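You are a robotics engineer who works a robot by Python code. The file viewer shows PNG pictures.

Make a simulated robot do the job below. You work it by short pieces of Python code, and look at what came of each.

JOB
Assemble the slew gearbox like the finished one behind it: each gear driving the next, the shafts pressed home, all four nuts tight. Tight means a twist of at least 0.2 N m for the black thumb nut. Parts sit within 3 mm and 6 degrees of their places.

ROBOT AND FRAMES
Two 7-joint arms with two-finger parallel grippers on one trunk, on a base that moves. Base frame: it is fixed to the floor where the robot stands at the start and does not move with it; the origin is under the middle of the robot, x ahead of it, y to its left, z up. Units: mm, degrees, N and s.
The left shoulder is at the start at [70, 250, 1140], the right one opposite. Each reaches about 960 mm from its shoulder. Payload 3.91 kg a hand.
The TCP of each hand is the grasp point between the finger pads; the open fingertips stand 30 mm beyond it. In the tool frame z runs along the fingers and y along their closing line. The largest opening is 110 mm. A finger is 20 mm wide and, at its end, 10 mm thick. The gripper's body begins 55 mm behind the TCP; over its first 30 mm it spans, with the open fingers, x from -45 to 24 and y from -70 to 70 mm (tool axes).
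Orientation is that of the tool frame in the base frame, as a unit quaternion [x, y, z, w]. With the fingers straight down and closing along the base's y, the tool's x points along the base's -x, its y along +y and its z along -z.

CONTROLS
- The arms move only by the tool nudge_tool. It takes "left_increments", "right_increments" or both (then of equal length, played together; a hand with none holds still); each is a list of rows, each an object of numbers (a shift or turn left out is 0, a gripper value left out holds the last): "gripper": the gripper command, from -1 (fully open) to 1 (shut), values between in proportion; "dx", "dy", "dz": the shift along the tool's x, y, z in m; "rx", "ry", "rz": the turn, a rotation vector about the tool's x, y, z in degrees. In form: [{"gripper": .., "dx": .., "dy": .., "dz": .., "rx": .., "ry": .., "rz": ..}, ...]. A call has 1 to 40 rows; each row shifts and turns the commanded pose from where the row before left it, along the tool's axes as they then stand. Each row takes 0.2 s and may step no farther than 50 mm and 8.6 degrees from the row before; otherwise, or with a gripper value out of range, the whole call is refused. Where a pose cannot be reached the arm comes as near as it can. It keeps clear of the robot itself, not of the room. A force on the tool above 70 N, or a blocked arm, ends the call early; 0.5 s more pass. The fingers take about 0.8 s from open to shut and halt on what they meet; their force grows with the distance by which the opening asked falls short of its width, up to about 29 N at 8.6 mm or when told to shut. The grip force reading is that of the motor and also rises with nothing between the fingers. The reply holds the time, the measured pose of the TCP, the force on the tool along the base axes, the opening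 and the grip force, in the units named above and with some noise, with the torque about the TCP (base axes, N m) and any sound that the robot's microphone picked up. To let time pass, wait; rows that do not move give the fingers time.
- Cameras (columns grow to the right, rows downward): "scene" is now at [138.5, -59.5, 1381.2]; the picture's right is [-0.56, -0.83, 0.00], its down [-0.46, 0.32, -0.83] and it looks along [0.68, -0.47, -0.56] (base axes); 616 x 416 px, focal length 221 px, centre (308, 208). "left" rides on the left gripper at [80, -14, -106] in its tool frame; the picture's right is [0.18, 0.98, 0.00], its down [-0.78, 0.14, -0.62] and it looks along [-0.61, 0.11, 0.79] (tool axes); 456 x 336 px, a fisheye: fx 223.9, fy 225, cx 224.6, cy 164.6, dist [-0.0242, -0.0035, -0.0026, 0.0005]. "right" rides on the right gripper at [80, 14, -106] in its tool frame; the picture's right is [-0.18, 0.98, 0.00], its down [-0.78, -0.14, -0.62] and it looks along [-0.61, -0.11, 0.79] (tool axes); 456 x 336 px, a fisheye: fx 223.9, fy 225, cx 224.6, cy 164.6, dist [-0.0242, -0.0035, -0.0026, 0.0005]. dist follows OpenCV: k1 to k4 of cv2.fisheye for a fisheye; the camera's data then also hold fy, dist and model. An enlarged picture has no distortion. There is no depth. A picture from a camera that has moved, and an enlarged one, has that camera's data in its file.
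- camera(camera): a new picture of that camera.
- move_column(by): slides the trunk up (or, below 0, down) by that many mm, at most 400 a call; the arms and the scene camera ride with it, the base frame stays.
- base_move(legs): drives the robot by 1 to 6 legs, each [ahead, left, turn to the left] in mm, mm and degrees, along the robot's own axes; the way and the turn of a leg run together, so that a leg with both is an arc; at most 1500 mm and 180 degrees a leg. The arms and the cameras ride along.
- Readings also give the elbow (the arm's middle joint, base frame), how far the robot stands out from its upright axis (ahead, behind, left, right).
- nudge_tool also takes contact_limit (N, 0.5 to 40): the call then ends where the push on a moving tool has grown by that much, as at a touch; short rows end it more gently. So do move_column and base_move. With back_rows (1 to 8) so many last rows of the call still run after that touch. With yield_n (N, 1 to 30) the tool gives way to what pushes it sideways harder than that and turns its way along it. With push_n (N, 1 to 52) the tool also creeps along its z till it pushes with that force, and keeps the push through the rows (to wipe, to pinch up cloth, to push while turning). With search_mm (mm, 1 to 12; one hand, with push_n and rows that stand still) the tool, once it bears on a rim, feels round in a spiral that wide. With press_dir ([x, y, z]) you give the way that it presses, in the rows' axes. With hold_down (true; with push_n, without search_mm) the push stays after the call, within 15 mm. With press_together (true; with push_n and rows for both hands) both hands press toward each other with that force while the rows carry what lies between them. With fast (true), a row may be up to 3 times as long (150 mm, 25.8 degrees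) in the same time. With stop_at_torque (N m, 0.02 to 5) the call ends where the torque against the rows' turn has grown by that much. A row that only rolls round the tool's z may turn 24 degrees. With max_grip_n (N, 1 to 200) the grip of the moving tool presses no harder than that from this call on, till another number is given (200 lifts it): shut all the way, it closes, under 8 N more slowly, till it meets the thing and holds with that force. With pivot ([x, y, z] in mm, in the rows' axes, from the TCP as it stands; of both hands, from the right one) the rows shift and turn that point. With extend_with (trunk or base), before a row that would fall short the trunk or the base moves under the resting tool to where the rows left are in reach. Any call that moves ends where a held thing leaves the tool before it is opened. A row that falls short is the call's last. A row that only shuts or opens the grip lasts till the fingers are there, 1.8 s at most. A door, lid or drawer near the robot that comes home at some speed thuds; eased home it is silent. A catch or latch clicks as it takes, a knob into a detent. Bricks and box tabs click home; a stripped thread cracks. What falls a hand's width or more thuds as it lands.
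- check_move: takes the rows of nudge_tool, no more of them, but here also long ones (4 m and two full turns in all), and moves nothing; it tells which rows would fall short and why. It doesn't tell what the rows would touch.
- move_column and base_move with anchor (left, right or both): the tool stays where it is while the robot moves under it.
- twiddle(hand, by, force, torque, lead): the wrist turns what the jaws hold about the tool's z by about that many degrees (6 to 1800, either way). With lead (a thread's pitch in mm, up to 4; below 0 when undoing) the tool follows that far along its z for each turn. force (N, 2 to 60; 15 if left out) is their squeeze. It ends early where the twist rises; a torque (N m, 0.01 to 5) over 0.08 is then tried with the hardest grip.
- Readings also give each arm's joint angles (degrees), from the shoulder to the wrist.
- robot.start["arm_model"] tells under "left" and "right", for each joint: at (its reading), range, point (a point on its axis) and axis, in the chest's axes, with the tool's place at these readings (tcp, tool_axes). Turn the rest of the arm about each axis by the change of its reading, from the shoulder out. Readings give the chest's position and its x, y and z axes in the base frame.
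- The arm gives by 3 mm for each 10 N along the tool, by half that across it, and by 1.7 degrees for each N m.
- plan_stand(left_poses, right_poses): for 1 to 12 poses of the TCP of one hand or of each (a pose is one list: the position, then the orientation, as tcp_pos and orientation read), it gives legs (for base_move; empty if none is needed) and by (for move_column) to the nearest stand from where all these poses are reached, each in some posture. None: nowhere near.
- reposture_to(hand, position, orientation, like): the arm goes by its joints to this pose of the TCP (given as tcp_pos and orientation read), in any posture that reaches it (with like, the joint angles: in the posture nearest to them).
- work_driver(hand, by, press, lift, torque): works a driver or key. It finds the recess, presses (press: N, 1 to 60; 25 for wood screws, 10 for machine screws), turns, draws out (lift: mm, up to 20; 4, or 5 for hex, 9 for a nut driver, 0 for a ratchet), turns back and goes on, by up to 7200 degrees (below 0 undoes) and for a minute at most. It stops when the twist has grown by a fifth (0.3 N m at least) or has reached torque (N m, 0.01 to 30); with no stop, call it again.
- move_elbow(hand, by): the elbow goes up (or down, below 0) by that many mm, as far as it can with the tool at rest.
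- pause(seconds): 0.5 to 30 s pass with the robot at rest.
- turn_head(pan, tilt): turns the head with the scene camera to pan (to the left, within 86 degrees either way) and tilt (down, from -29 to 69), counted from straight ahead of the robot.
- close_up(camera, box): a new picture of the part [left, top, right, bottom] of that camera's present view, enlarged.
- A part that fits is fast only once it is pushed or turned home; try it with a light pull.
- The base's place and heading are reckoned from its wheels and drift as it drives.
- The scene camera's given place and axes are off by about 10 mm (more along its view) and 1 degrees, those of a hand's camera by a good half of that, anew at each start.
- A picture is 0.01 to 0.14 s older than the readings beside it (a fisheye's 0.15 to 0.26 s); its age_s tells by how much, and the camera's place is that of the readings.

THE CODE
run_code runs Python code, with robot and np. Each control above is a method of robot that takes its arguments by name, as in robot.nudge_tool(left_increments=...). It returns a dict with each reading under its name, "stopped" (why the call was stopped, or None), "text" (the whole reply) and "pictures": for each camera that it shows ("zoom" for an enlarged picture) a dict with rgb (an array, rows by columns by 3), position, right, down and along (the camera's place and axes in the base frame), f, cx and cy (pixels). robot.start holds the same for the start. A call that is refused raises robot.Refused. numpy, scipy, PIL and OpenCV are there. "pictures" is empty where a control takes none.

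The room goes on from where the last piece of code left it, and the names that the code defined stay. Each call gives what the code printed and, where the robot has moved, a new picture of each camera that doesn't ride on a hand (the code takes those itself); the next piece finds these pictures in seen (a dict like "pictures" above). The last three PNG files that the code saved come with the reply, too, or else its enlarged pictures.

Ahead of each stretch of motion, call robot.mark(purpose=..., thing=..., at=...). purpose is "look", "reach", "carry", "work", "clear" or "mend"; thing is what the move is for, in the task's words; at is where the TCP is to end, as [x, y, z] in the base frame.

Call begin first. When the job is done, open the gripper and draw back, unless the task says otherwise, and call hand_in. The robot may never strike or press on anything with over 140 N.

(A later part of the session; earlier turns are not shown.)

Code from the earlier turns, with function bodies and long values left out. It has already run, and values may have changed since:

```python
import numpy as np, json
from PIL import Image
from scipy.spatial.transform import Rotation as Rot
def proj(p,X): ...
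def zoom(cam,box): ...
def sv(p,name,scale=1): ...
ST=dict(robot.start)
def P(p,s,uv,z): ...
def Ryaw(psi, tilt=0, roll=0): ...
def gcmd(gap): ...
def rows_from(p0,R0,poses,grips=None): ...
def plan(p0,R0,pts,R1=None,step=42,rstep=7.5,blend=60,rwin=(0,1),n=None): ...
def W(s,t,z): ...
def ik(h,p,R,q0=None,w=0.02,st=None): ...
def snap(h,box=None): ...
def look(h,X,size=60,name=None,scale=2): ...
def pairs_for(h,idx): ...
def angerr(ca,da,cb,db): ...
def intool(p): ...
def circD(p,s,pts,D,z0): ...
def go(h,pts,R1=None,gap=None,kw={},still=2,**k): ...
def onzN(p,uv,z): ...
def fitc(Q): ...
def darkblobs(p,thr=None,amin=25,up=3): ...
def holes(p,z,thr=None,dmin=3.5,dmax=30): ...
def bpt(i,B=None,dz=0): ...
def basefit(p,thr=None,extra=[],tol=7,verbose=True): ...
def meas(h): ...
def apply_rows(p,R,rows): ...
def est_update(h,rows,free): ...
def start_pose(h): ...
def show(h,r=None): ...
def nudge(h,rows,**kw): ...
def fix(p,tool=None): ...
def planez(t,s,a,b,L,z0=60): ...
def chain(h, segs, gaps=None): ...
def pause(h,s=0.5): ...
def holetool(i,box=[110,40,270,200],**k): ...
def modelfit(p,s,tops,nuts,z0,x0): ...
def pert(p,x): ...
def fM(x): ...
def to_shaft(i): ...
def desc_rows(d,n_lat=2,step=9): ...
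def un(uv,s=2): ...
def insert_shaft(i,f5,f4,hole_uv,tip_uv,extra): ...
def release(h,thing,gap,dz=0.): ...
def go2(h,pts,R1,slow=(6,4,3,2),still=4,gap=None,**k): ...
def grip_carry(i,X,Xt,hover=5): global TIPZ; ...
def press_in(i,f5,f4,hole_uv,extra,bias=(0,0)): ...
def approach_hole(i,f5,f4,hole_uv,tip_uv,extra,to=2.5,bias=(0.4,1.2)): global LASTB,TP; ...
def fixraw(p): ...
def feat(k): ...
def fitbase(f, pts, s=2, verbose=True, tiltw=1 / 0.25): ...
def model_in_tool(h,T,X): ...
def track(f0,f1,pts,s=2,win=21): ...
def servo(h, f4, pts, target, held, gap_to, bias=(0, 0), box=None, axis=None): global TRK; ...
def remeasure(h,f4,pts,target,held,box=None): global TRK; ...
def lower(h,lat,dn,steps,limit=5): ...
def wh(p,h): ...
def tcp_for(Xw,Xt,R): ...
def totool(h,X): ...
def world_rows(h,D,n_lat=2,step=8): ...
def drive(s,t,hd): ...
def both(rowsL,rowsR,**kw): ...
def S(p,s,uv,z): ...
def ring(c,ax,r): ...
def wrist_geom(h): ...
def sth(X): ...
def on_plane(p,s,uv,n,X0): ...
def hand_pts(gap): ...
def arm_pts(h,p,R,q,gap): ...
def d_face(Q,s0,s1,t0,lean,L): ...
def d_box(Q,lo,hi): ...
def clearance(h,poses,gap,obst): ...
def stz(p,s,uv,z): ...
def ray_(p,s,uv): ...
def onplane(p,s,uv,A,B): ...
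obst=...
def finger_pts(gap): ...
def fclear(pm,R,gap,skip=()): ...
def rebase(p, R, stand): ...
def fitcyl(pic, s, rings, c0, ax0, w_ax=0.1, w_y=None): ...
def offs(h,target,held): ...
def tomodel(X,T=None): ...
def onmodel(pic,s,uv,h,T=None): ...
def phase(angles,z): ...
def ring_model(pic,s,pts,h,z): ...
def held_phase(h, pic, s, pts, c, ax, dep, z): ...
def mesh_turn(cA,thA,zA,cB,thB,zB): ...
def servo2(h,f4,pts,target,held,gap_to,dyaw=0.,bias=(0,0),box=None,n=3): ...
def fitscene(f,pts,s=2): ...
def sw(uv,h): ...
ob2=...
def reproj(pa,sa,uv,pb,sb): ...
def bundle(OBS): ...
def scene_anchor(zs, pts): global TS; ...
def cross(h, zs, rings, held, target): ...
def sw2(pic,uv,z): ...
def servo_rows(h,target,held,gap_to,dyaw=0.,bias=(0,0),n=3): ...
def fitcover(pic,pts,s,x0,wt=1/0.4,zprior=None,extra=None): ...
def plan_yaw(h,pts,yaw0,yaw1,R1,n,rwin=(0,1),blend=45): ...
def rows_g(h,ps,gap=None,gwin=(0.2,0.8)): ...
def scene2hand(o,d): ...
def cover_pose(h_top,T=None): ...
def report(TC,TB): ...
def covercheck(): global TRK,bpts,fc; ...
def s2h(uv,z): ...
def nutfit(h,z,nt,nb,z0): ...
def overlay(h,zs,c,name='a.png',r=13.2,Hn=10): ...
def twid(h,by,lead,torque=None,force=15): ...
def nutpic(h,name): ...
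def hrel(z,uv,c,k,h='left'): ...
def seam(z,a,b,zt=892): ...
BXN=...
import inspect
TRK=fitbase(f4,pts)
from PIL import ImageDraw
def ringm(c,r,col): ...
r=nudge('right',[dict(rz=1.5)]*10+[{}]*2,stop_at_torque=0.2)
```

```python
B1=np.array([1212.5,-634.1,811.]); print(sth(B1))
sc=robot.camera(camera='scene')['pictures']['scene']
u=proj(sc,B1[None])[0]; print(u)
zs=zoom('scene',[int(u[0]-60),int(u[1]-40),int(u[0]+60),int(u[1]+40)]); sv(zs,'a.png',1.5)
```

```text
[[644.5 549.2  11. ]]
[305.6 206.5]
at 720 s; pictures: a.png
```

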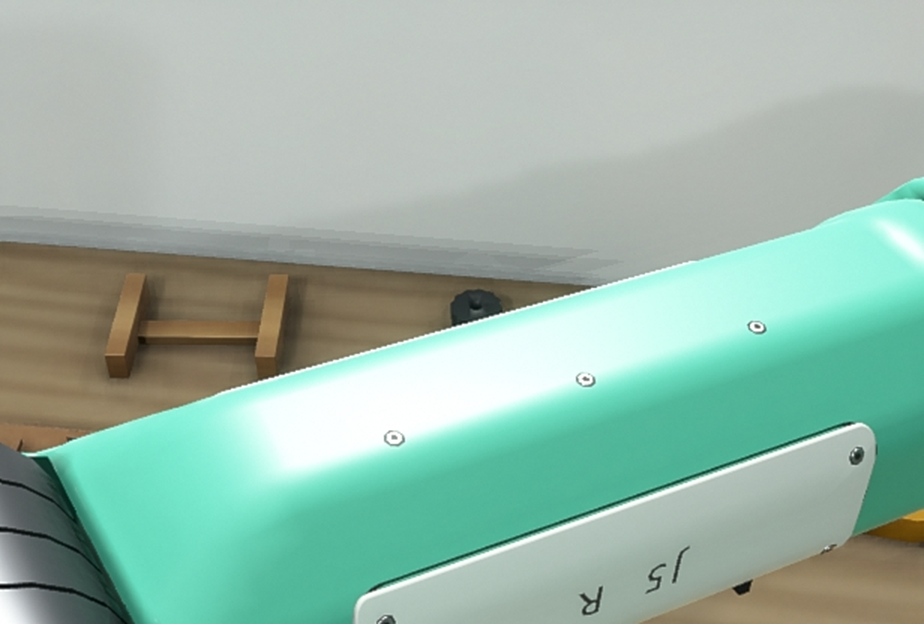

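```python
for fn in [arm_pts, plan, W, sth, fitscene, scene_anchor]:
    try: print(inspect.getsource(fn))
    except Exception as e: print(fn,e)
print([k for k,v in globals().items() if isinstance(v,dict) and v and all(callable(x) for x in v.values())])
print(W(0,0,0),W(100,0,0),W(0,100,0))
```

```text
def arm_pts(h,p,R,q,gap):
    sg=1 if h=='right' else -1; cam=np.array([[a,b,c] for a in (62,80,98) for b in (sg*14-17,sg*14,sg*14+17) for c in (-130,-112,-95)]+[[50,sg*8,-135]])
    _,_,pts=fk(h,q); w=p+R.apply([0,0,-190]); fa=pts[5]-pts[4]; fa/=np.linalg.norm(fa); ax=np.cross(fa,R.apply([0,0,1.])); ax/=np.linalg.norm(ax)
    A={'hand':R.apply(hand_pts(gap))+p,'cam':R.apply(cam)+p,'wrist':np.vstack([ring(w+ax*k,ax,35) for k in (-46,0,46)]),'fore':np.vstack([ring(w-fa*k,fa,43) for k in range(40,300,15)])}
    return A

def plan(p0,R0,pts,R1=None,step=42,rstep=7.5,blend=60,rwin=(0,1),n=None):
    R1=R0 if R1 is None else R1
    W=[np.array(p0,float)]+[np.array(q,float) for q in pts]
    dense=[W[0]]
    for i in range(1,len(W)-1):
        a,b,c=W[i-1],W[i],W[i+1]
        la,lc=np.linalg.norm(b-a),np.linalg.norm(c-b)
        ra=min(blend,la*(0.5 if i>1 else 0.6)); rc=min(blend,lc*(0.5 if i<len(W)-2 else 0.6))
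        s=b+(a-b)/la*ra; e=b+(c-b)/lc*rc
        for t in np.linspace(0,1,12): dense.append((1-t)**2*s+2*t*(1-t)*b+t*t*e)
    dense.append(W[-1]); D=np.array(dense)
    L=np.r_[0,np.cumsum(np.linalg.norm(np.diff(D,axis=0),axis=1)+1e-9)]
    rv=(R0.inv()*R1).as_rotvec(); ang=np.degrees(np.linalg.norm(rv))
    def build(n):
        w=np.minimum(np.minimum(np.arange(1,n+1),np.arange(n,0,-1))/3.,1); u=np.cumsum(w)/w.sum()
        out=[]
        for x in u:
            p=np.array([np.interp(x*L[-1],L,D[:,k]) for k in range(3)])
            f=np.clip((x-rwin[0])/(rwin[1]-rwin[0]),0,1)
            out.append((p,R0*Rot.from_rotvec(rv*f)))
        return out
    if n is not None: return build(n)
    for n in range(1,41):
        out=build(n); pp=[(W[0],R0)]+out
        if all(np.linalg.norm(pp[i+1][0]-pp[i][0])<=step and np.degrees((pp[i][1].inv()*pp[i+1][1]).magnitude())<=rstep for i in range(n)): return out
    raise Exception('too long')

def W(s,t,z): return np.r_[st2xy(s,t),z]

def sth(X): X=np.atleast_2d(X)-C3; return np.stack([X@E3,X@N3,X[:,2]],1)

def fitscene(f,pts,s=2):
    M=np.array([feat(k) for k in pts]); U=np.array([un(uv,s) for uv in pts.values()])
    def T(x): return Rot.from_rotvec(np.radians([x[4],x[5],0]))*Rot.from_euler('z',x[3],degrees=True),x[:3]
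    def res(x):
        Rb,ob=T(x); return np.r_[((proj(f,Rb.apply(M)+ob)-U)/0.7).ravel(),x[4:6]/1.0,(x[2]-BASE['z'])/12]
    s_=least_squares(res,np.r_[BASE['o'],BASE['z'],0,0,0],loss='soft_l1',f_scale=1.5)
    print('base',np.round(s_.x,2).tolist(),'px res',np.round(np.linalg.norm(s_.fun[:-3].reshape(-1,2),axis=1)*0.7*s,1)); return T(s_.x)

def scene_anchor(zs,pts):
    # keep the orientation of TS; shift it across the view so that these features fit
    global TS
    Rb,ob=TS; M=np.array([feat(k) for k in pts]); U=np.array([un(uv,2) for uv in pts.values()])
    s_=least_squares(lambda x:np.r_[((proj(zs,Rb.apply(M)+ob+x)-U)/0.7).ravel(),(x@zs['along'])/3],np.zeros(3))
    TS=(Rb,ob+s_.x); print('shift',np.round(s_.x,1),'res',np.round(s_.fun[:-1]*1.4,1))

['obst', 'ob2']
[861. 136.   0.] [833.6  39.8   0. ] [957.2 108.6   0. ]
at 720 s; pictures: none, as the robot has not moved
```

```python
print(list(obst),list(ob2))
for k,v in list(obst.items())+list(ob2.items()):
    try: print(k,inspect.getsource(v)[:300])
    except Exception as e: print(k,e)
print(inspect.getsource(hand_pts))
wall={'wall':lambda Q:602-Q[:,1]}
for yaw in (-16,-30,-45):
  for tilt in (0,5,8,12):
    R=Ryaw(yaw,tilt); p=tcp_for(B1+[0,0,1],np.array([0,0,21.]),R)
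    q,e=ik('right',p,R,[40,10,-60,70,-97,80,-80])
    A=arm_pts('right',p,R,q,42)
    print(yaw,tilt,np.round(q).tolist(),round(e,1),{k:round(float(602-sth(X)[:,1].max()),1) for k,X in A.items()})
```

```text
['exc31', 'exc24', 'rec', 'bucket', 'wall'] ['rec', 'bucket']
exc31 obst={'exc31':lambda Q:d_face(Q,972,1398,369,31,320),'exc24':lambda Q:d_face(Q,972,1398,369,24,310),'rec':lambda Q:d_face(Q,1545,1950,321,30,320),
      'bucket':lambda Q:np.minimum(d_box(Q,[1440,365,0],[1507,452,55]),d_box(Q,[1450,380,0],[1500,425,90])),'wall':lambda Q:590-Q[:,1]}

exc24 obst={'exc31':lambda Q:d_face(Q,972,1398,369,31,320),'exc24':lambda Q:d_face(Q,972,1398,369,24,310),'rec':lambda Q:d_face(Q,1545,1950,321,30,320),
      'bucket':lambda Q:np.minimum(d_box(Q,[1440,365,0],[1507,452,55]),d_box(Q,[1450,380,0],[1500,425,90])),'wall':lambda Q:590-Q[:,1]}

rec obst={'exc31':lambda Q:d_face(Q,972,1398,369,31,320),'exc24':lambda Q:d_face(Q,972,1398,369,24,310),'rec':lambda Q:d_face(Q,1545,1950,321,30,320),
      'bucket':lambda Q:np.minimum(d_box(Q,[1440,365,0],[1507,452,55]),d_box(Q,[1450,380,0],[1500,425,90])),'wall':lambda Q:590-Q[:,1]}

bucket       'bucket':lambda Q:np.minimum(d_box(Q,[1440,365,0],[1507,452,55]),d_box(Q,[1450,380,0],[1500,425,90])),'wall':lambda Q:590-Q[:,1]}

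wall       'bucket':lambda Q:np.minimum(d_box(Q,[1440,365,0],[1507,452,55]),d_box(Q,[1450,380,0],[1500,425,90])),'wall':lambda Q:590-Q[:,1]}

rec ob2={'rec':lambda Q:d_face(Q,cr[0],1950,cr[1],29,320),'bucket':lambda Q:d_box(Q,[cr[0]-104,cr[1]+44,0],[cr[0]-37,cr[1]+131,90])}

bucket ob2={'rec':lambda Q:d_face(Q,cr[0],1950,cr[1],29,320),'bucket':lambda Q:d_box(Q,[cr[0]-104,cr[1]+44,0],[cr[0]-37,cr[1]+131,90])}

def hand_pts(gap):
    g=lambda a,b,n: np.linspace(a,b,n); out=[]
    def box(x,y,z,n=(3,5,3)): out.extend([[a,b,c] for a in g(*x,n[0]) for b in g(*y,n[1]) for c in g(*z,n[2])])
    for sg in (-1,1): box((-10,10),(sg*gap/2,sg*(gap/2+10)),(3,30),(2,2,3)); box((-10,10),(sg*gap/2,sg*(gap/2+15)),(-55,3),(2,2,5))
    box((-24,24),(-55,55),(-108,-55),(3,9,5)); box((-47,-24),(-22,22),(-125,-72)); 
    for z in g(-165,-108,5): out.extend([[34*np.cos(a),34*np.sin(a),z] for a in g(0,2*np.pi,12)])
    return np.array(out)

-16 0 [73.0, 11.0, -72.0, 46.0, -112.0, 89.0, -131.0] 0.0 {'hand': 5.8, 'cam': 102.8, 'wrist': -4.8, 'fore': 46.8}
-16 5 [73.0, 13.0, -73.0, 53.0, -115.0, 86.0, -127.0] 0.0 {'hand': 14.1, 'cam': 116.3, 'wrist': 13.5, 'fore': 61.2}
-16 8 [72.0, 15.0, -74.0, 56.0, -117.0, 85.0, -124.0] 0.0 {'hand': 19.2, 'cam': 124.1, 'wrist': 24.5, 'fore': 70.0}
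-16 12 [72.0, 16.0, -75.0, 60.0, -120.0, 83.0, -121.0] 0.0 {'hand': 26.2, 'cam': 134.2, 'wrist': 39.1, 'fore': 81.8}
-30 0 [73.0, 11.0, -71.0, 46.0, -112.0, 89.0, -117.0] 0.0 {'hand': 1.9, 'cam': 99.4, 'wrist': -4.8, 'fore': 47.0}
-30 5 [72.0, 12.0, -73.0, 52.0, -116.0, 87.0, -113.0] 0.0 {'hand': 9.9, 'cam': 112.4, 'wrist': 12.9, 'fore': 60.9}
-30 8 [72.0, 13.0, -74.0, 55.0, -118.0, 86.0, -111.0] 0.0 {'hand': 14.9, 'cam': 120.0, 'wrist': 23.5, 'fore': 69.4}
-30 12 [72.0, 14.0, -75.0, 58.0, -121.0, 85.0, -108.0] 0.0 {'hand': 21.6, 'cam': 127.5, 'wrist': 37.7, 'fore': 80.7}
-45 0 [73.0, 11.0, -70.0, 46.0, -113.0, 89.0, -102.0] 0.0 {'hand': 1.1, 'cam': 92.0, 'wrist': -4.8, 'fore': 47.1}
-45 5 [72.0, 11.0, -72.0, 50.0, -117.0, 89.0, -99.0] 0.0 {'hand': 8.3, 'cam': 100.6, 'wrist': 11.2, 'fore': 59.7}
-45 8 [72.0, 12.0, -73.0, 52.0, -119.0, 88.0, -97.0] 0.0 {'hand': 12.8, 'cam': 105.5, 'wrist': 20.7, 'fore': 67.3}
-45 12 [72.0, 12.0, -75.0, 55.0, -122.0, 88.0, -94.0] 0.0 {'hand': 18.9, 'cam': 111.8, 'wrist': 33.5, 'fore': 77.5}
at 720 s; pictures: none, as the robot has not moved
```

```python
def turn_rows(h,pts,yaw0,yaw1,tilt0,tilt1,n,rwin=(0,1),twin=(0.3,1),blend=60):
    p0,R0=start_pose(h); ps=plan(p0,R0,pts,R0,n=n,blend=blend); E=(Ryaw(yaw0,tilt0).inv()*R0).as_rotvec()
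    w=np.minimum(np.minimum(np.arange(1,n+1),np.arange(n,0,-1))/3.,1); u=np.cumsum(w)/w.sum(); out=[]
    for (p,_),x in zip(ps,u):
        f=np.clip((x-rwin[0])/(rwin[1]-rwin[0]),0,1); g=np.clip((x-twin[0])/(twin[1]-twin[0]),0,1)
        out.append((p,Ryaw(yaw0+(yaw1-yaw0)*f,tilt0+(tilt1-tilt0)*g)*Rot.from_rotvec(E*(1-f))))
    return out,rows_from(p0,R0,out)
R1=Ryaw(-16,12); pg=tcp_for(B1+[0,0,1],np.array([0,0,22.]),R1); ph=pg-R1.apply([0,0,45.]); print(pg,ph)
p0=start_pose('right')[0]
ps,rows=turn_rows('right',[p0+[0,0,65],[1165,-620,975],ph],-220.4,-16,0,12,32,rwin=(0.02,0.95),twin=(0.3,0.8))
print(max(np.linalg.norm([r['rx'],r['ry'],r['rz']]) for r in rows),max(np.linalg.norm([r['dx'],r['dy'],r['dz']]) for r in rows))
print(np.round([sth(p)[0] for p,_ in ps[::2]]))
clearance('right',ps,42,wall)
print(robot.check_move(right_increments=rows)['text'][:300])
```

```text
[1208.1 -632.8  833.5] [1199.1 -630.3  877.5]
7.369014269866833 0.017787013041029136
[[595. 106. 122.]
 [595. 107. 152.]
 [598. 130. 176.]
 [602. 165. 180.]
 [607. 200. 180.]
 [611. 236. 179.]
 [615. 271. 179.]
 [620. 306. 178.]
 [624. 342. 178.]
 [629. 377. 177.]
 [633. 412. 176.]
 [637. 448. 176.]
 [641. 481. 166.]
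 [644. 508. 143.]
 [644. 523. 111.]
 [644. 533.  83.]]
q end [  83.5   18.7  -91.5   64.9 -104.8   78.6 -115.8] err 0.0 []
every row is in reach
at 720 s; pictures: scene
```

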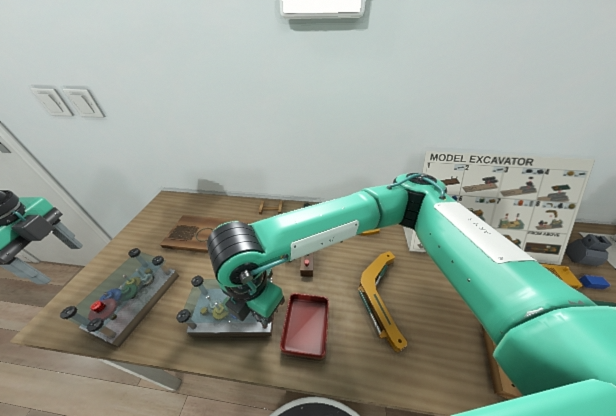

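```python
release('right','thumb nut on the front right stud',42)
robot.mark(purpose='reach',thing='last thumb nut',at=[float(v) for v in pg])
p0=start_pose('right')[0]
ps,rows=turn_rows('right',[p0+[0,0,65],[1165,-620,975],ph],-220.4,-16,0,12,30,rwin=(0.02,0.95),twin=(0.3,0.8))
nudge('right',rows+[{}]*3); print(ST['right_joint angles'])
z=look('right',B1[None],size=76,name='a.png')
im=Image.open('a.png'); Image.fromarray((255*(np.array(im)/255.)**0.6).astype(np.uint8)).save('a.png')
f=fix(snap('right')); sv(f,'b.png',2)
```

```text
right t 721.0 pos [ 799.45 -465.12  916.45] yaw 139.50 lean [-0.78 -0.44] F [0.7, 0.9, 0.0] T [-0.01, -0.03, 0.02] gap 41.7 gf 0.0 stopped: None
   innov [-0.3 -0.9  0.3] [0.03, -0.13, 0.23]
   meanF [-0.65, 1.36, -0.54]
right t 727.7 pos [1199.25 -630.49  877.98] yaw -16.14 lean [11.39 -3.35] F [1.1, 0.3, -0.3] T [-0.03, 0.04, 0.04] gap 41.7 gf 0.1 stopped: None
   innov [ 0.3 -0.5  0.9] [0.22, 0.12, 0.39]
   meanF [0.23, -0.15, -0.14]
[84.4, 19.0, -92.7, 66.2, -104.1, 78.5, -114.4]
at 728 s; pictures: scene, a.png, b.png
```

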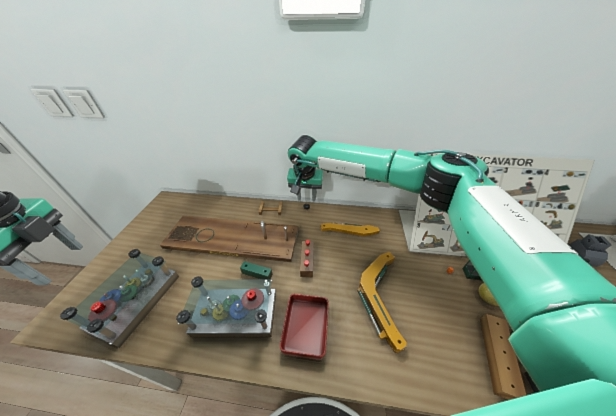

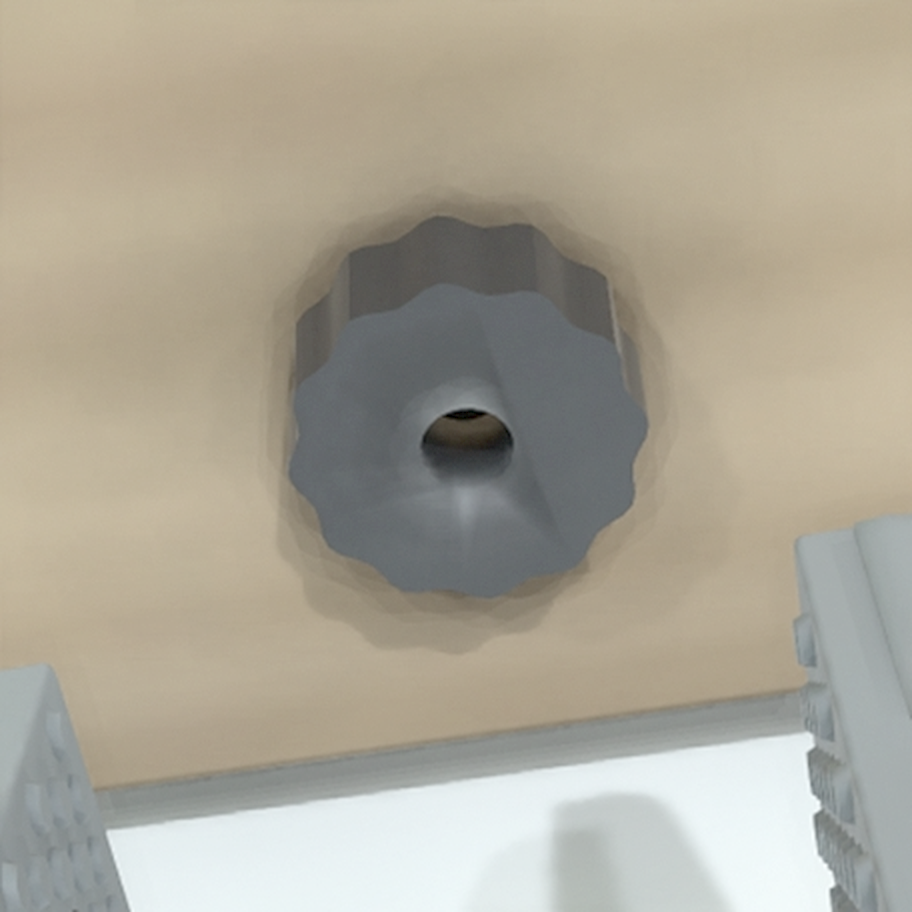

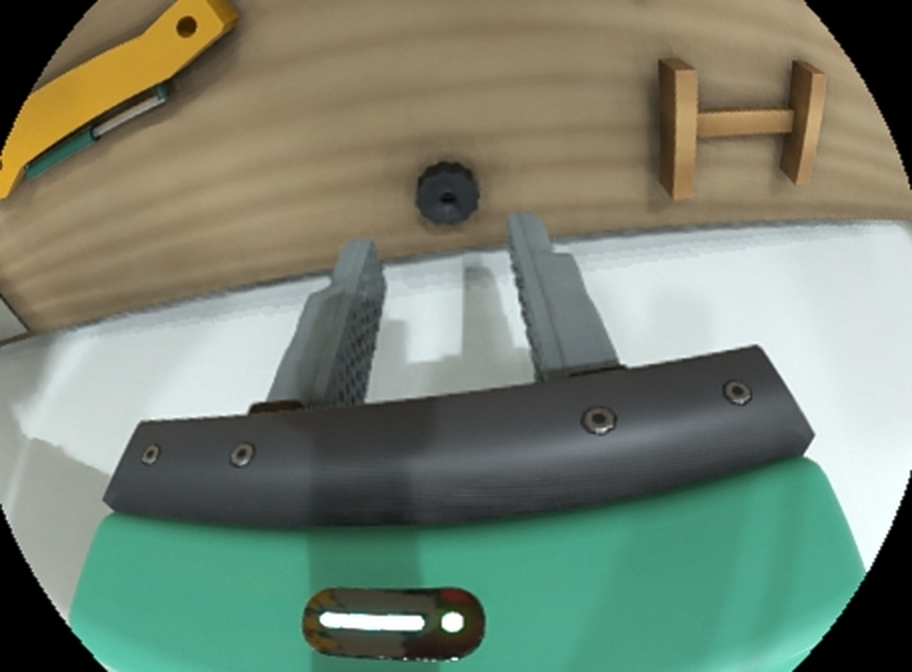

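```python
lob=[(446,283),(537,291),(613,341),(648,422),(633,505),(580,569),(492,597),(400,588),(328,543),(290,470),(297,390),(351,320)]
p,R=start_pose('right'); dnT=R.inv().apply([0,0,-1.])
zi=intool(z)
c,a=fitcyl(zi,2,[(lob,13,0),([(440,216),(530,224),(605,274),(351,253),(297,321)],13,9)],[0,0,66],dnT,w_ax=5)
cw=p+R.apply(c); print('world top',cw,sth(cw))
ang=[]
for uv in lob:
    o,d=ray_(zi,2,uv); k=((c-o)@a)/(d@a); X=R.apply(o+k*d-c); ang.append(np.degrees(np.arctan2(X[1],X[0])))
ph12=np.degrees(np.angle(np.mean(np.exp(1j*np.radians(ang)*12))))/12; print('lobe phase',ph12,np.round(np.array(ang)%30,1))
# table height from z prior, wall line
for zt in (811,812,813): 
    print(zt,np.round(P(z,2,(467,444),zt),1))
print('table edge',sth(P(z,2,(450,757),800)),'wall foot',sth(P(z,2,(450,785),800)))
```

```text
top [3.12, 1.8, 68.39] axis [0.204, 0.002, 0.979] dtilt [-0.1 -0.2] rms mm 0.108
world top [1210.4 -631.9  810.4] [[643.  546.5  10.4]]
lobe phase 11.63213169223345 [10.7 13.1 13.9 12.5 11.5 12.4 11.6 10.3 10.4 10.2 11.2 11.9]
811 [1209.6 -631.7  811. ]
812 [1209.  -631.4  812. ]
813 [1208.4 -631.2  813. ]
table edge [[650.9 583.1   0. ]] wall foot [[651.4 586.2   0. ]]
at 728 s; pictures: none, as the robot has not moved
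```

```python
R1=Ryaw(-3.4,12); NT=np.array([1210.0,-631.8,811.3]); HT=np.array([-0.9,0,22.5]); pg=tcp_for(NT,HT,R1); print(pg)
q,e=ik('right',pg,R1); A=arm_pts('right',pg,R1,q,42); print({k:round(float(586-sth(X)[:,1].max()),1) for k,X in A.items()})
robot.mark(purpose='reach',thing='last thumb nut',at=[float(v) for v in pg])
p0,R0=start_pose('right'); ps=plan(p0,R0,[pg+[0,0,3]],R1,rwin=(0,0.6),n=8)
nudge('right',rows_from(p0,R0,ps)+[{}]*3)
z=nutpic('right','a.png')
```

```text
[1204.5 -631.5  833.1]
{'hand': 10.3, 'cam': 122.2, 'wrist': 26.7, 'fore': 65.4}
right t 730.0 pos [1205.09 -631.79  836.53] yaw -3.46 lean [11.9  -0.71] F [0.1, -0.1, 0.6] T [0.0, 0.03, -0.01] gap 41.7 gf 0.0 stopped: None
   innov [ 1.3 -0.6  0.8] [-0.0, -0.04, 0.16]
   meanF [-0.2, -0.01, -0.36]
at 730 s; pictures: scene, a.png
```

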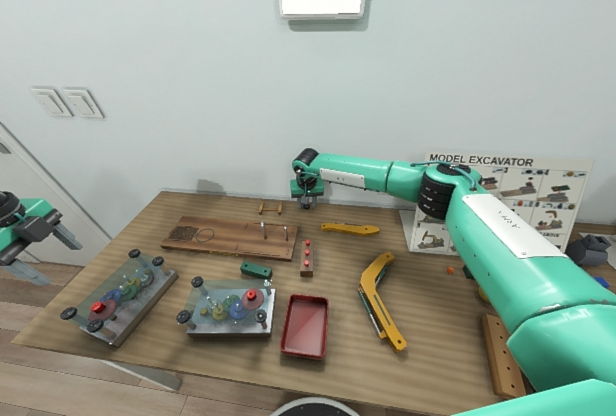

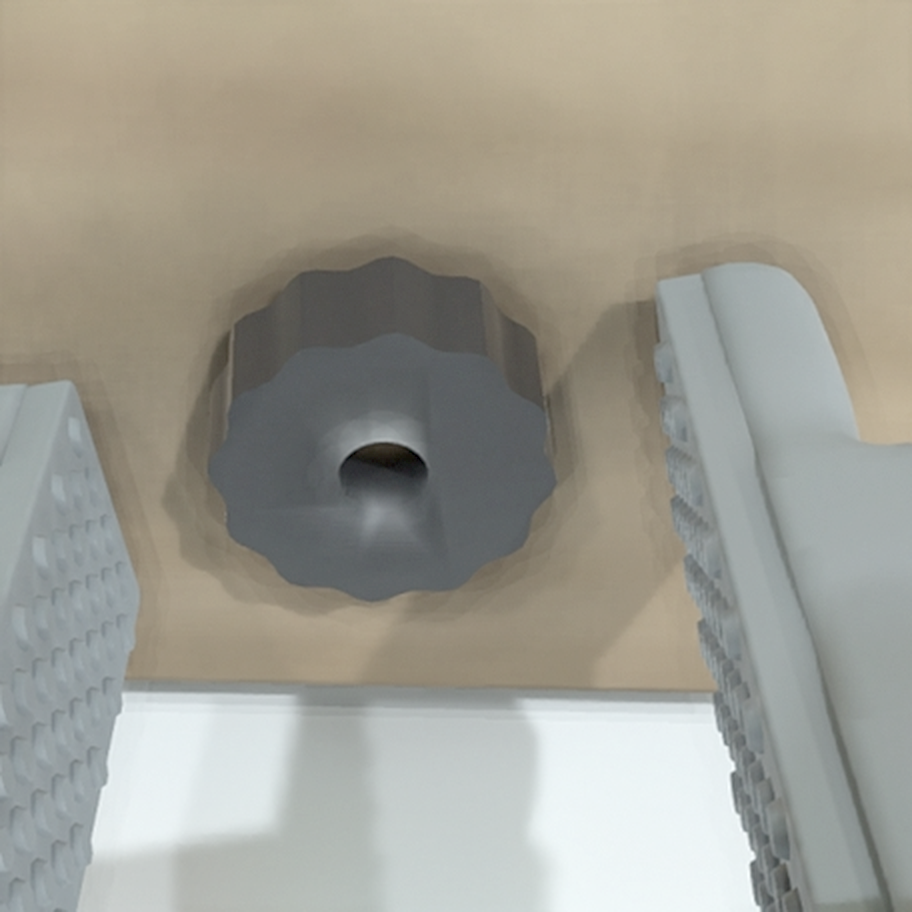

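```python
lob=[(397,334),(483,356),(543,410),(556,482),(526,545),(457,590),(372,601),(290,582),(229,533),(208,467),(232,399),(303,348)]
p,R=start_pose('right'); dnT=R.inv().apply([0,0,-1.])
zi=intool(z)
c,a=fitcyl(zi,2,[(lob,13,0),([(393,256),(478,279),(303,270),(235,324),(536,336)],13,9)],[0,0,26],dnT,w_ax=5)
print('world',p+R.apply(c)); print('to go (tool)',c-HT,'world',R.apply(c-HT))
```

```text
top [0.52, 0.1, 24.71] axis [0.207, 0.011, 0.978] dtilt [-0.6 -0.1] rms mm 0.070
world [1209.7 -632.   812.2]
to go (tool) [1.4 0.1 2.2] world [-0.9  0.2 -2.5]
at 730 s; pictures: none, as the robot has not moved
```

```python
v=R.inv().apply([-0.7,0.1,-2.0])
nudge('right',[dict(dx=float(v[0]/1000),dy=float(v[1]/1000),dz=float(v[2]/1000),gripper=gcmd(34)),{}],contact_limit=5)
nudge('right',[dict(gripper=1),{}],max_grip_n=25)
z=nutpic('right','a.png')
```

```text
right t 730.7 pos [1204.05 -631.61  835.25] yaw -3.50 lean [11.9  -0.73] F [-0.3, 0.3, -0.2] T [-0.01, -0.03, 0.04] gap 34.0 gf 0.2 stopped: None
   innov [-0.7  0.2  1.5] [0.06, 0.01, 0.11]
right t 732.0 pos [1203.39 -631.51  835.4 ] yaw -3.52 lean [11.94 -0.73] F [0.2, -0.6, -0.1] T [-0.01, 0.01, 0.0] gap 24.4 gf 23.3 stopped: None
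   innov [-1.3  0.2  0.3] [0.01, -0.12, 0.06]
   meanF [-0.18, -0.21, 0.21]
at 732 s; pictures: scene, a.png
```

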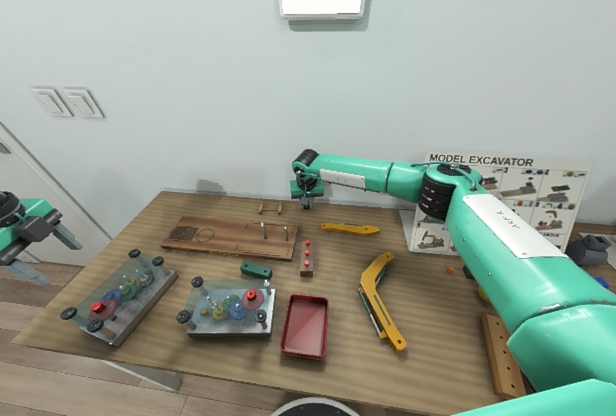

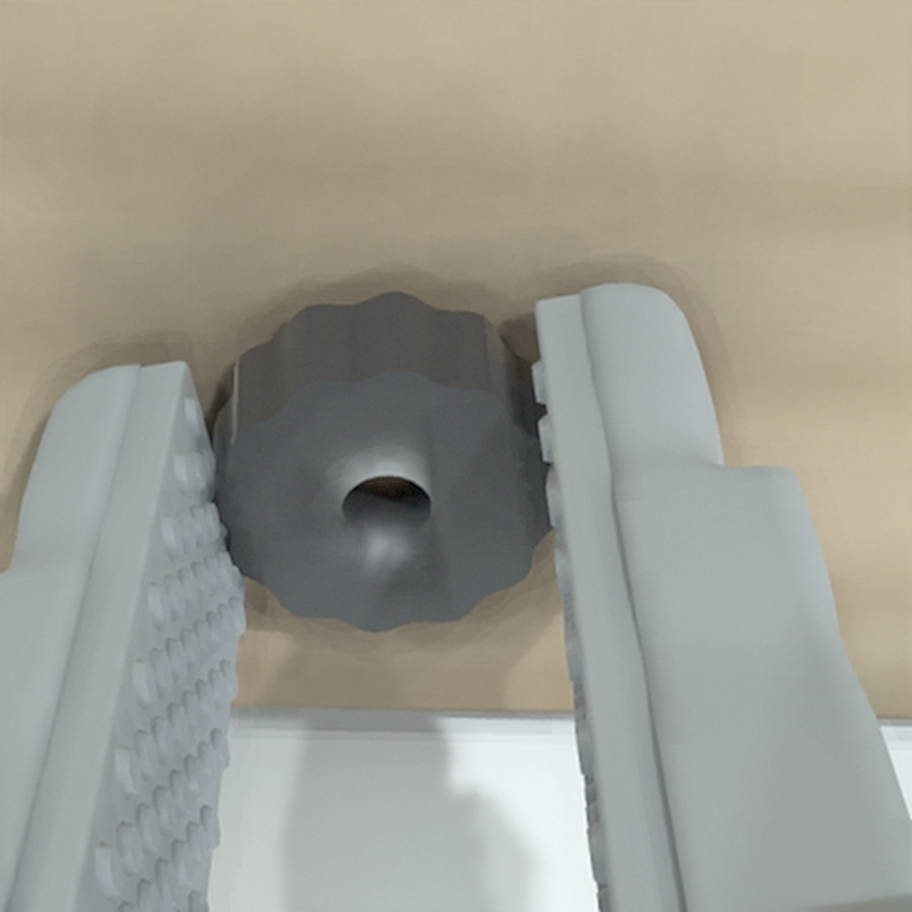

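```python
lob=[(400,371),(487,392),(546,446),(529,577),(460,621),(376,631),(294,612),(233,565),(236,434),(307,383)]
p,R=start_pose('right'); dnT=R.inv().apply([0,0,-1.])
cN,aN=fitcyl(intool(z),2,[(lob,13,0),([(396,292),(482,315),(306,306),(239,359)],13,9)],[0,0,23],dnT,w_ax=5)
HN0=cN+12*aN; print(HN0,'world top',p+R.apply(cN))
sBRw=TRK[0].apply(feat('sBR'))+TRK[1]; print(sBRw)
R1=Ryaw(-75,12); print('nut axis in world',R1.apply(aN))
ph=tcp_for(sBRw+[0,0,9],HN0,R1); print(ph)
robot.mark(purpose='carry',thing='last thumb nut to the back right stud',at=[float(v) for v in ph-[0,0,14]])
path=[p+R.apply([0,0,-55.])+[-10,0,0],[1110,-595,975],[ph[0]+25,ph[1]-10,975],ph]
ps=plan(p,R,path,R1,rwin=(0.25,0.85)); print(len(ps)); clearance('right',ps,24,{'wall':lambda Q:586-Q[:,1]})
r=go2('right',path,R1,rwin=(0.25,0.9)); print(ST['right_joint angles'])
f4=fix(snap('right',BXN)); sv(f4,'a.png',2)
z=nutpic('right','b.png')
```

```text
top [-1.75, -0.05, 23.74] axis [0.207, 0.018, 0.978] dtilt [-1.1 -0.1] rms mm 0.083
[ 0.7  0.2 35.5] world top [1210.  -632.   812.5]
[ 879.2 -478.3  890.7]
nut axis in world [ 0.  0. -1.]
[ 877.3 -471.9  934.6]
18
q end [ 87.    8.2 -91.2 108.  -94.4 101.1  -5.2] err 0.0 [(('hand', 'wall'), 15, 0), (('wrist', 'wall'), 31, 0)]
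right t 737.1 pos [ 877.38 -472.18  933.97] yaw -75.04 lean [  3.1  -11.46] F [0.7, 0.3, 0.7] T [0.0, -0.01, 0.0] gap 24.4 gf 23.1 stopped: None
   innov [ 0.2 -0.6 -1.2] [-0.09, 0.12, 0.1]
   meanF [-0.19, -0.06, 0.04]
[93.4, 7.8, -96.0, 108.6, -89.7, 95.4, -4.3]
at 737 s; pictures: scene, a.png, b.png
```

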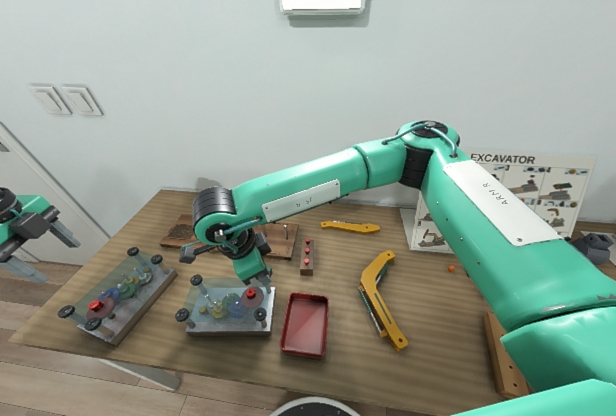

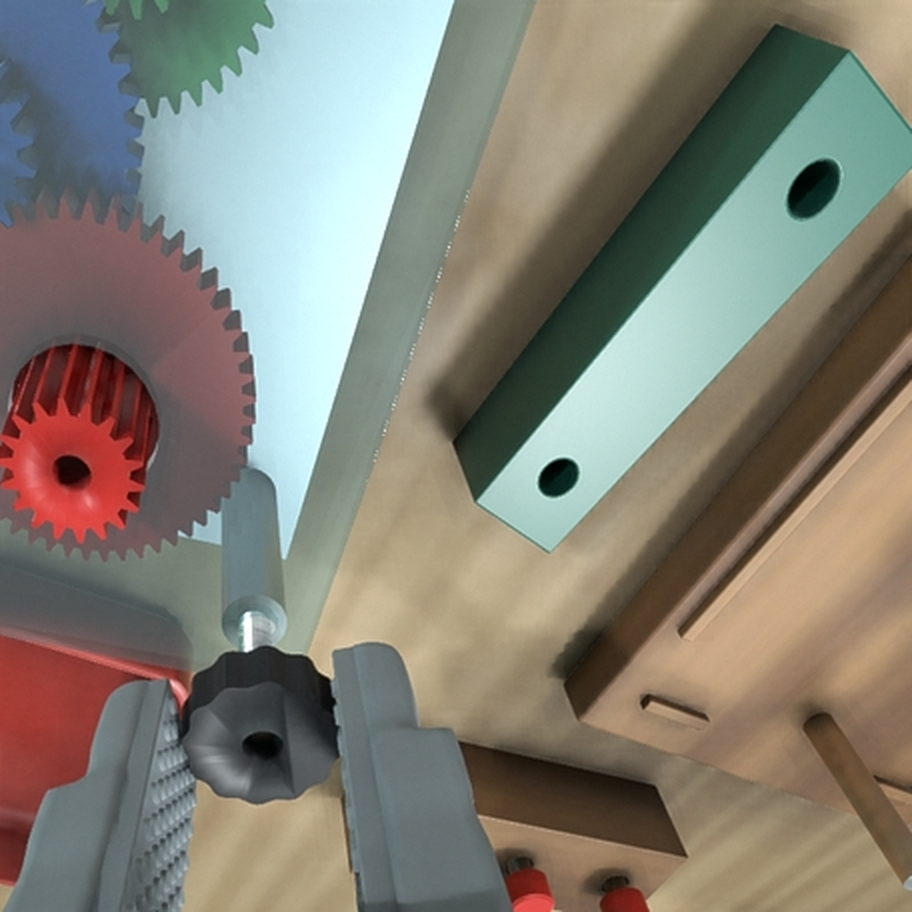

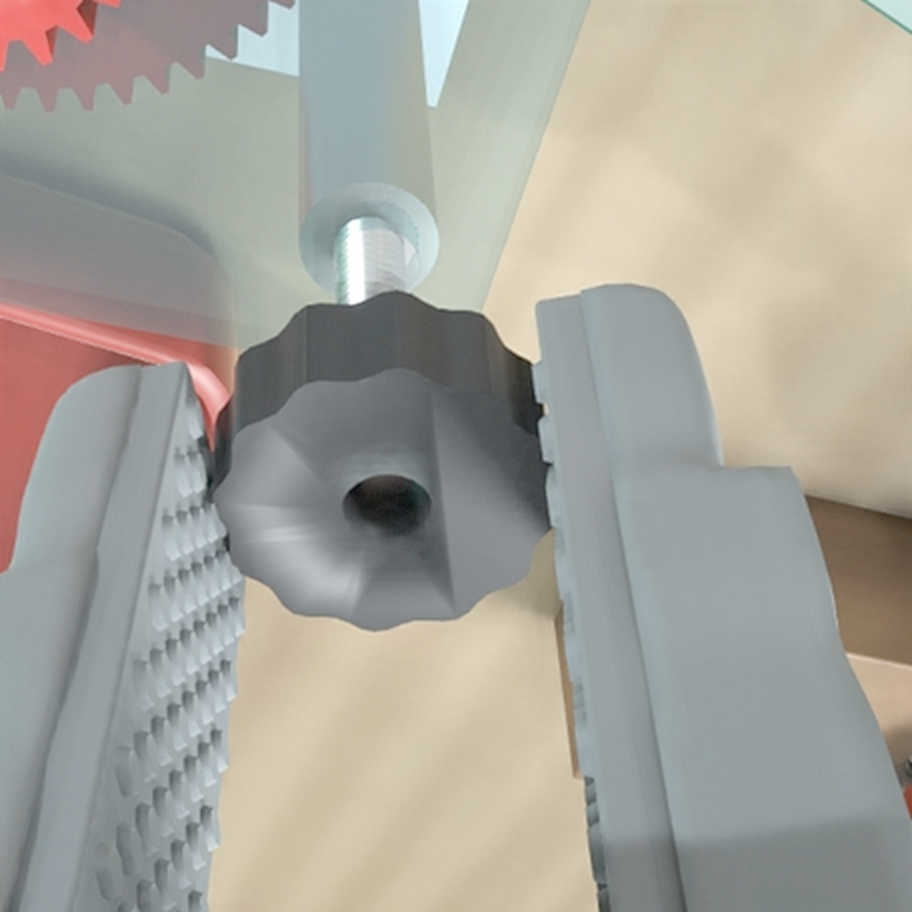

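```python
BXB=[110,0,280,170]
f4=fix(snap('right',BXB)); sv(f4,'a.png',2)
for k in ['t3','t4','q5','cBR','hBR','sBR','sFR','cFR']:
    print(k,np.round((proj(f4,(TRK[0].apply(feat(k))+TRK[1])[None])+.5)*2-.5))
zs=zoom('scene',[246,266,288,296]); sv(zs,'b.png',1.5)
```

```text
t3 [[487. -14.]]
t4 [[318. 225.]]
q5 [[448. 513.]]
cBR [[649. 594.]]
hBR [[621. 653.]]
sBR [[623. 697.]]
sFR [[145. 604.]]
cFR [[188. 492.]]
at 737 s; pictures: a.png, b.png
```

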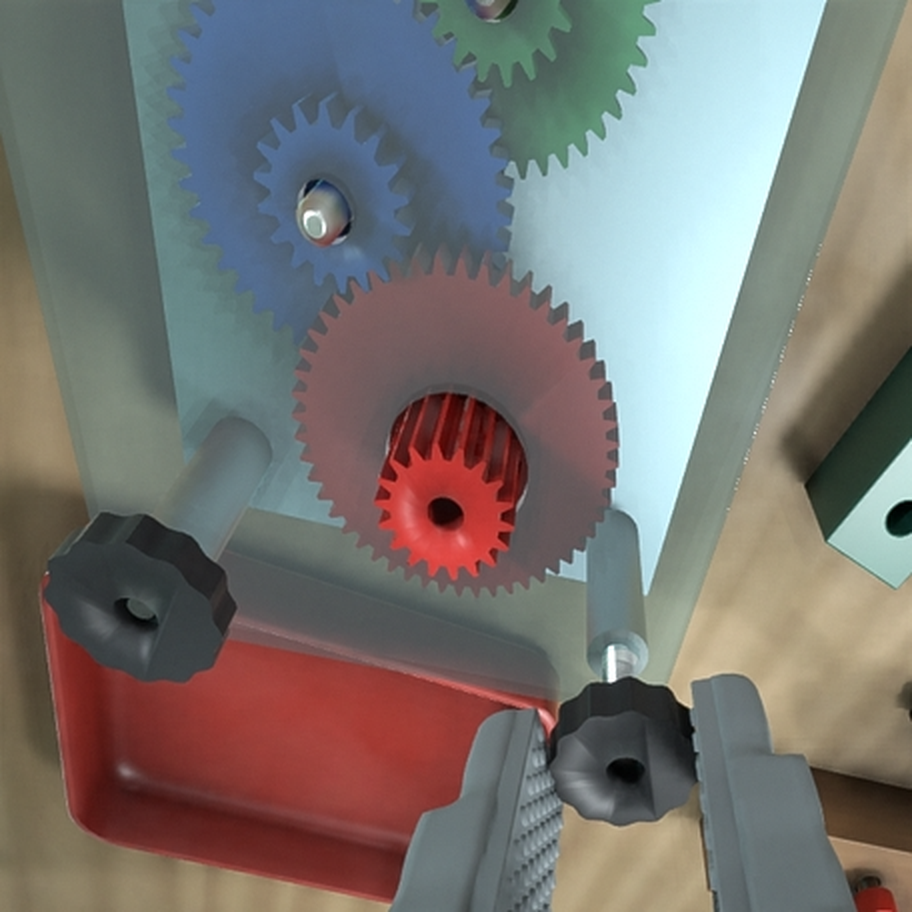

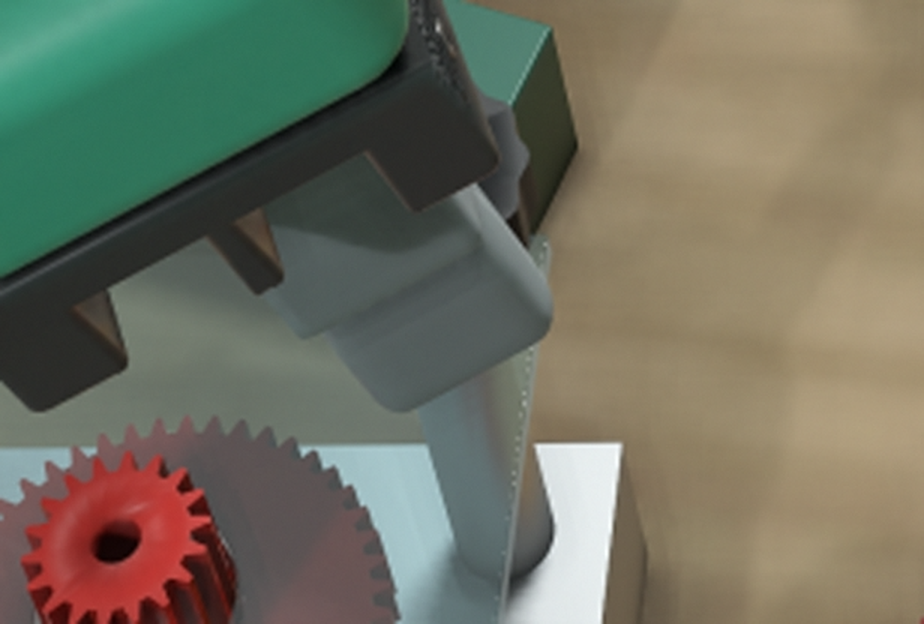

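```python
pts={'t4':(314,224),'q5':(446,513),'cBR':(647,595),'hBR':(618,656),'sFR':(141,608)}
TRK=fitbase(f4,pts)
lat,ax,dn=offs('right',feat('sBR'),HN0)
im=Image.fromarray(f4['rgb']).resize((912,912),Image.LANCZOS).crop((540,480,740,760)).resize((800,1120),Image.LANCZOS); d=ImageDraw.Draw(im)
def ringw(X,col,f=None):
    U=((proj(f or f4,X)+.5)*2-[540,480])*4-.5
    for u in U: d.ellipse([u[0]-1.2,u[1]-1.2,u[0]+1.2,u[1]+1.2],fill=col)
a_=np.linspace(0,2*np.pi,40); cir=np.c_[np.cos(a_),np.sin(a_),0*a_]
c=feat('hBR')
for h_,r_,col in ((0,6,'yellow'),(48,6,'lime'),(52,3,'orange'),(61.9,3,'red')): ringw(TRK[0].apply(cir*r_+[c[0],c[1],h_])+TRK[1],col)
im.save('a.png')
```

```text
base [ 855.87 -323.83  829.11   -0.1    -0.25    0.14] px res [0.5 1.3 0.2 1.7 1.5]
lateral [0.59, -0.18, -0.12] gap 7.5 dn [0.204, -0.004, 0.979]
at 737 s; pictures: a.png
```

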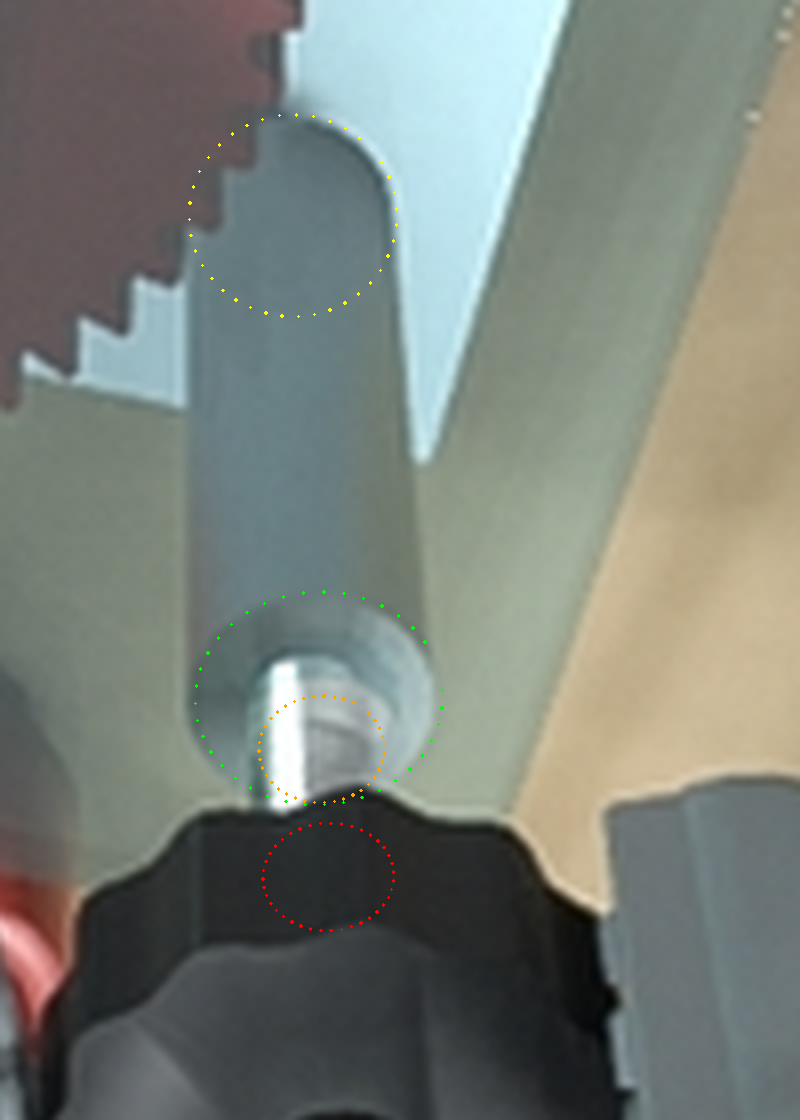

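```python
TG=feat('sBR')+[-0.4,-0.3,0]
f5,pts5,lat,ax,dn=servo2('right',f4,pts,TG,HN0,3.0,0.,box=BXB)
```

```text
right t 738.4 pos [ 877.61 -472.36  929.17] yaw -75.06 lean [  3.1  -11.42] F [-0.4, -0.3, -0.3] T [0.0, -0.01, 0.0] gap 24.4 gf 23.4 stopped: None
   innov [ 1.9 -0.8 -0.6] [-0.01, 0.1, 0.08]
   meanF [0.19, -0.1, -0.61]
base [ 855.01 -324.23  828.5    -0.03   -0.34    0.24] px res [0.8 0.6 0.4 1.6 2. ]
tracked ['t4', 'q5', 'cBR', 'hBR', 'sFR'] lateral [ 0.5 -1.4 -0.1] gap 3.1
at 738 s; pictures: scene, b.png
```

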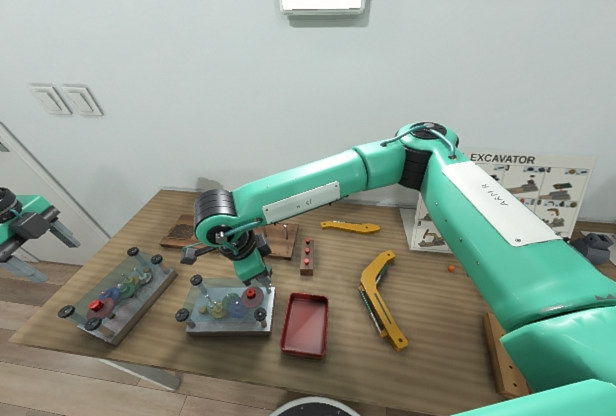

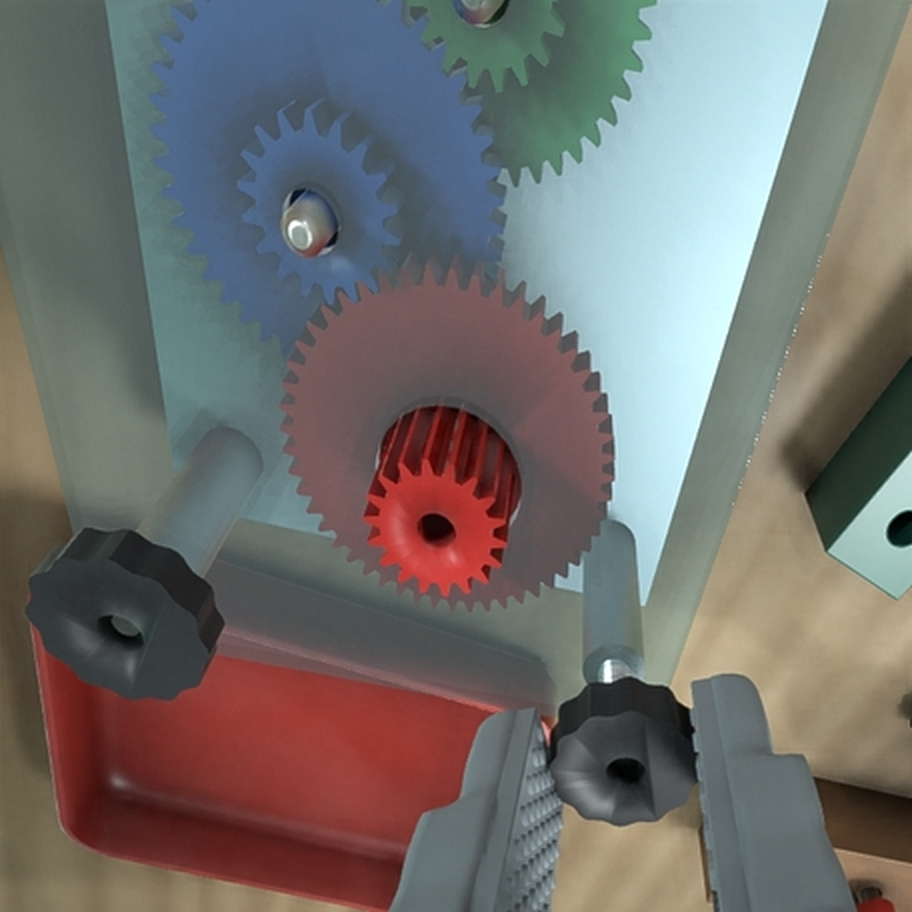

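```python
r=lower('right',lat*0.95,dn,[0.3,0.5,0.7,1,1,1,1,1,1,1,1,1],limit=4.5)
f7,pts7,lat,ax,dn=remeasure('right',f4,pts,TG,HN0,BXB)
```

```text
right t 740.1 pos [ 874.1  -471.64  928.  ] yaw -75.08 lean [  3.1  -11.36] F [0.0, -0.1, 0.1] T [0.0, -0.04, -0.02] gap 24.4 gf 23.0 stopped: stopped in row 6 (right hand): the force on the tool changed by as much as was asked; the commanded pose now lies on the row's line, as far along as the tool got
   >> ["stopped in row 6 (right hand): the force on the tool changed by as much as was asked; the commanded pose now lies on the row's line, as far along as the tool got"]
went down 1.2 of 10.5
base [ 854.88 -322.86  829.95    0.11   -0.03    0.18] px res [1.1 1.2 0.4 1.2]
tracked ['t4', 'q5', 'cBR', 'sFR'] lateral [-0.1  2.2  0. ] gap 1.2
at 740 s; pictures: scene, b.png
```

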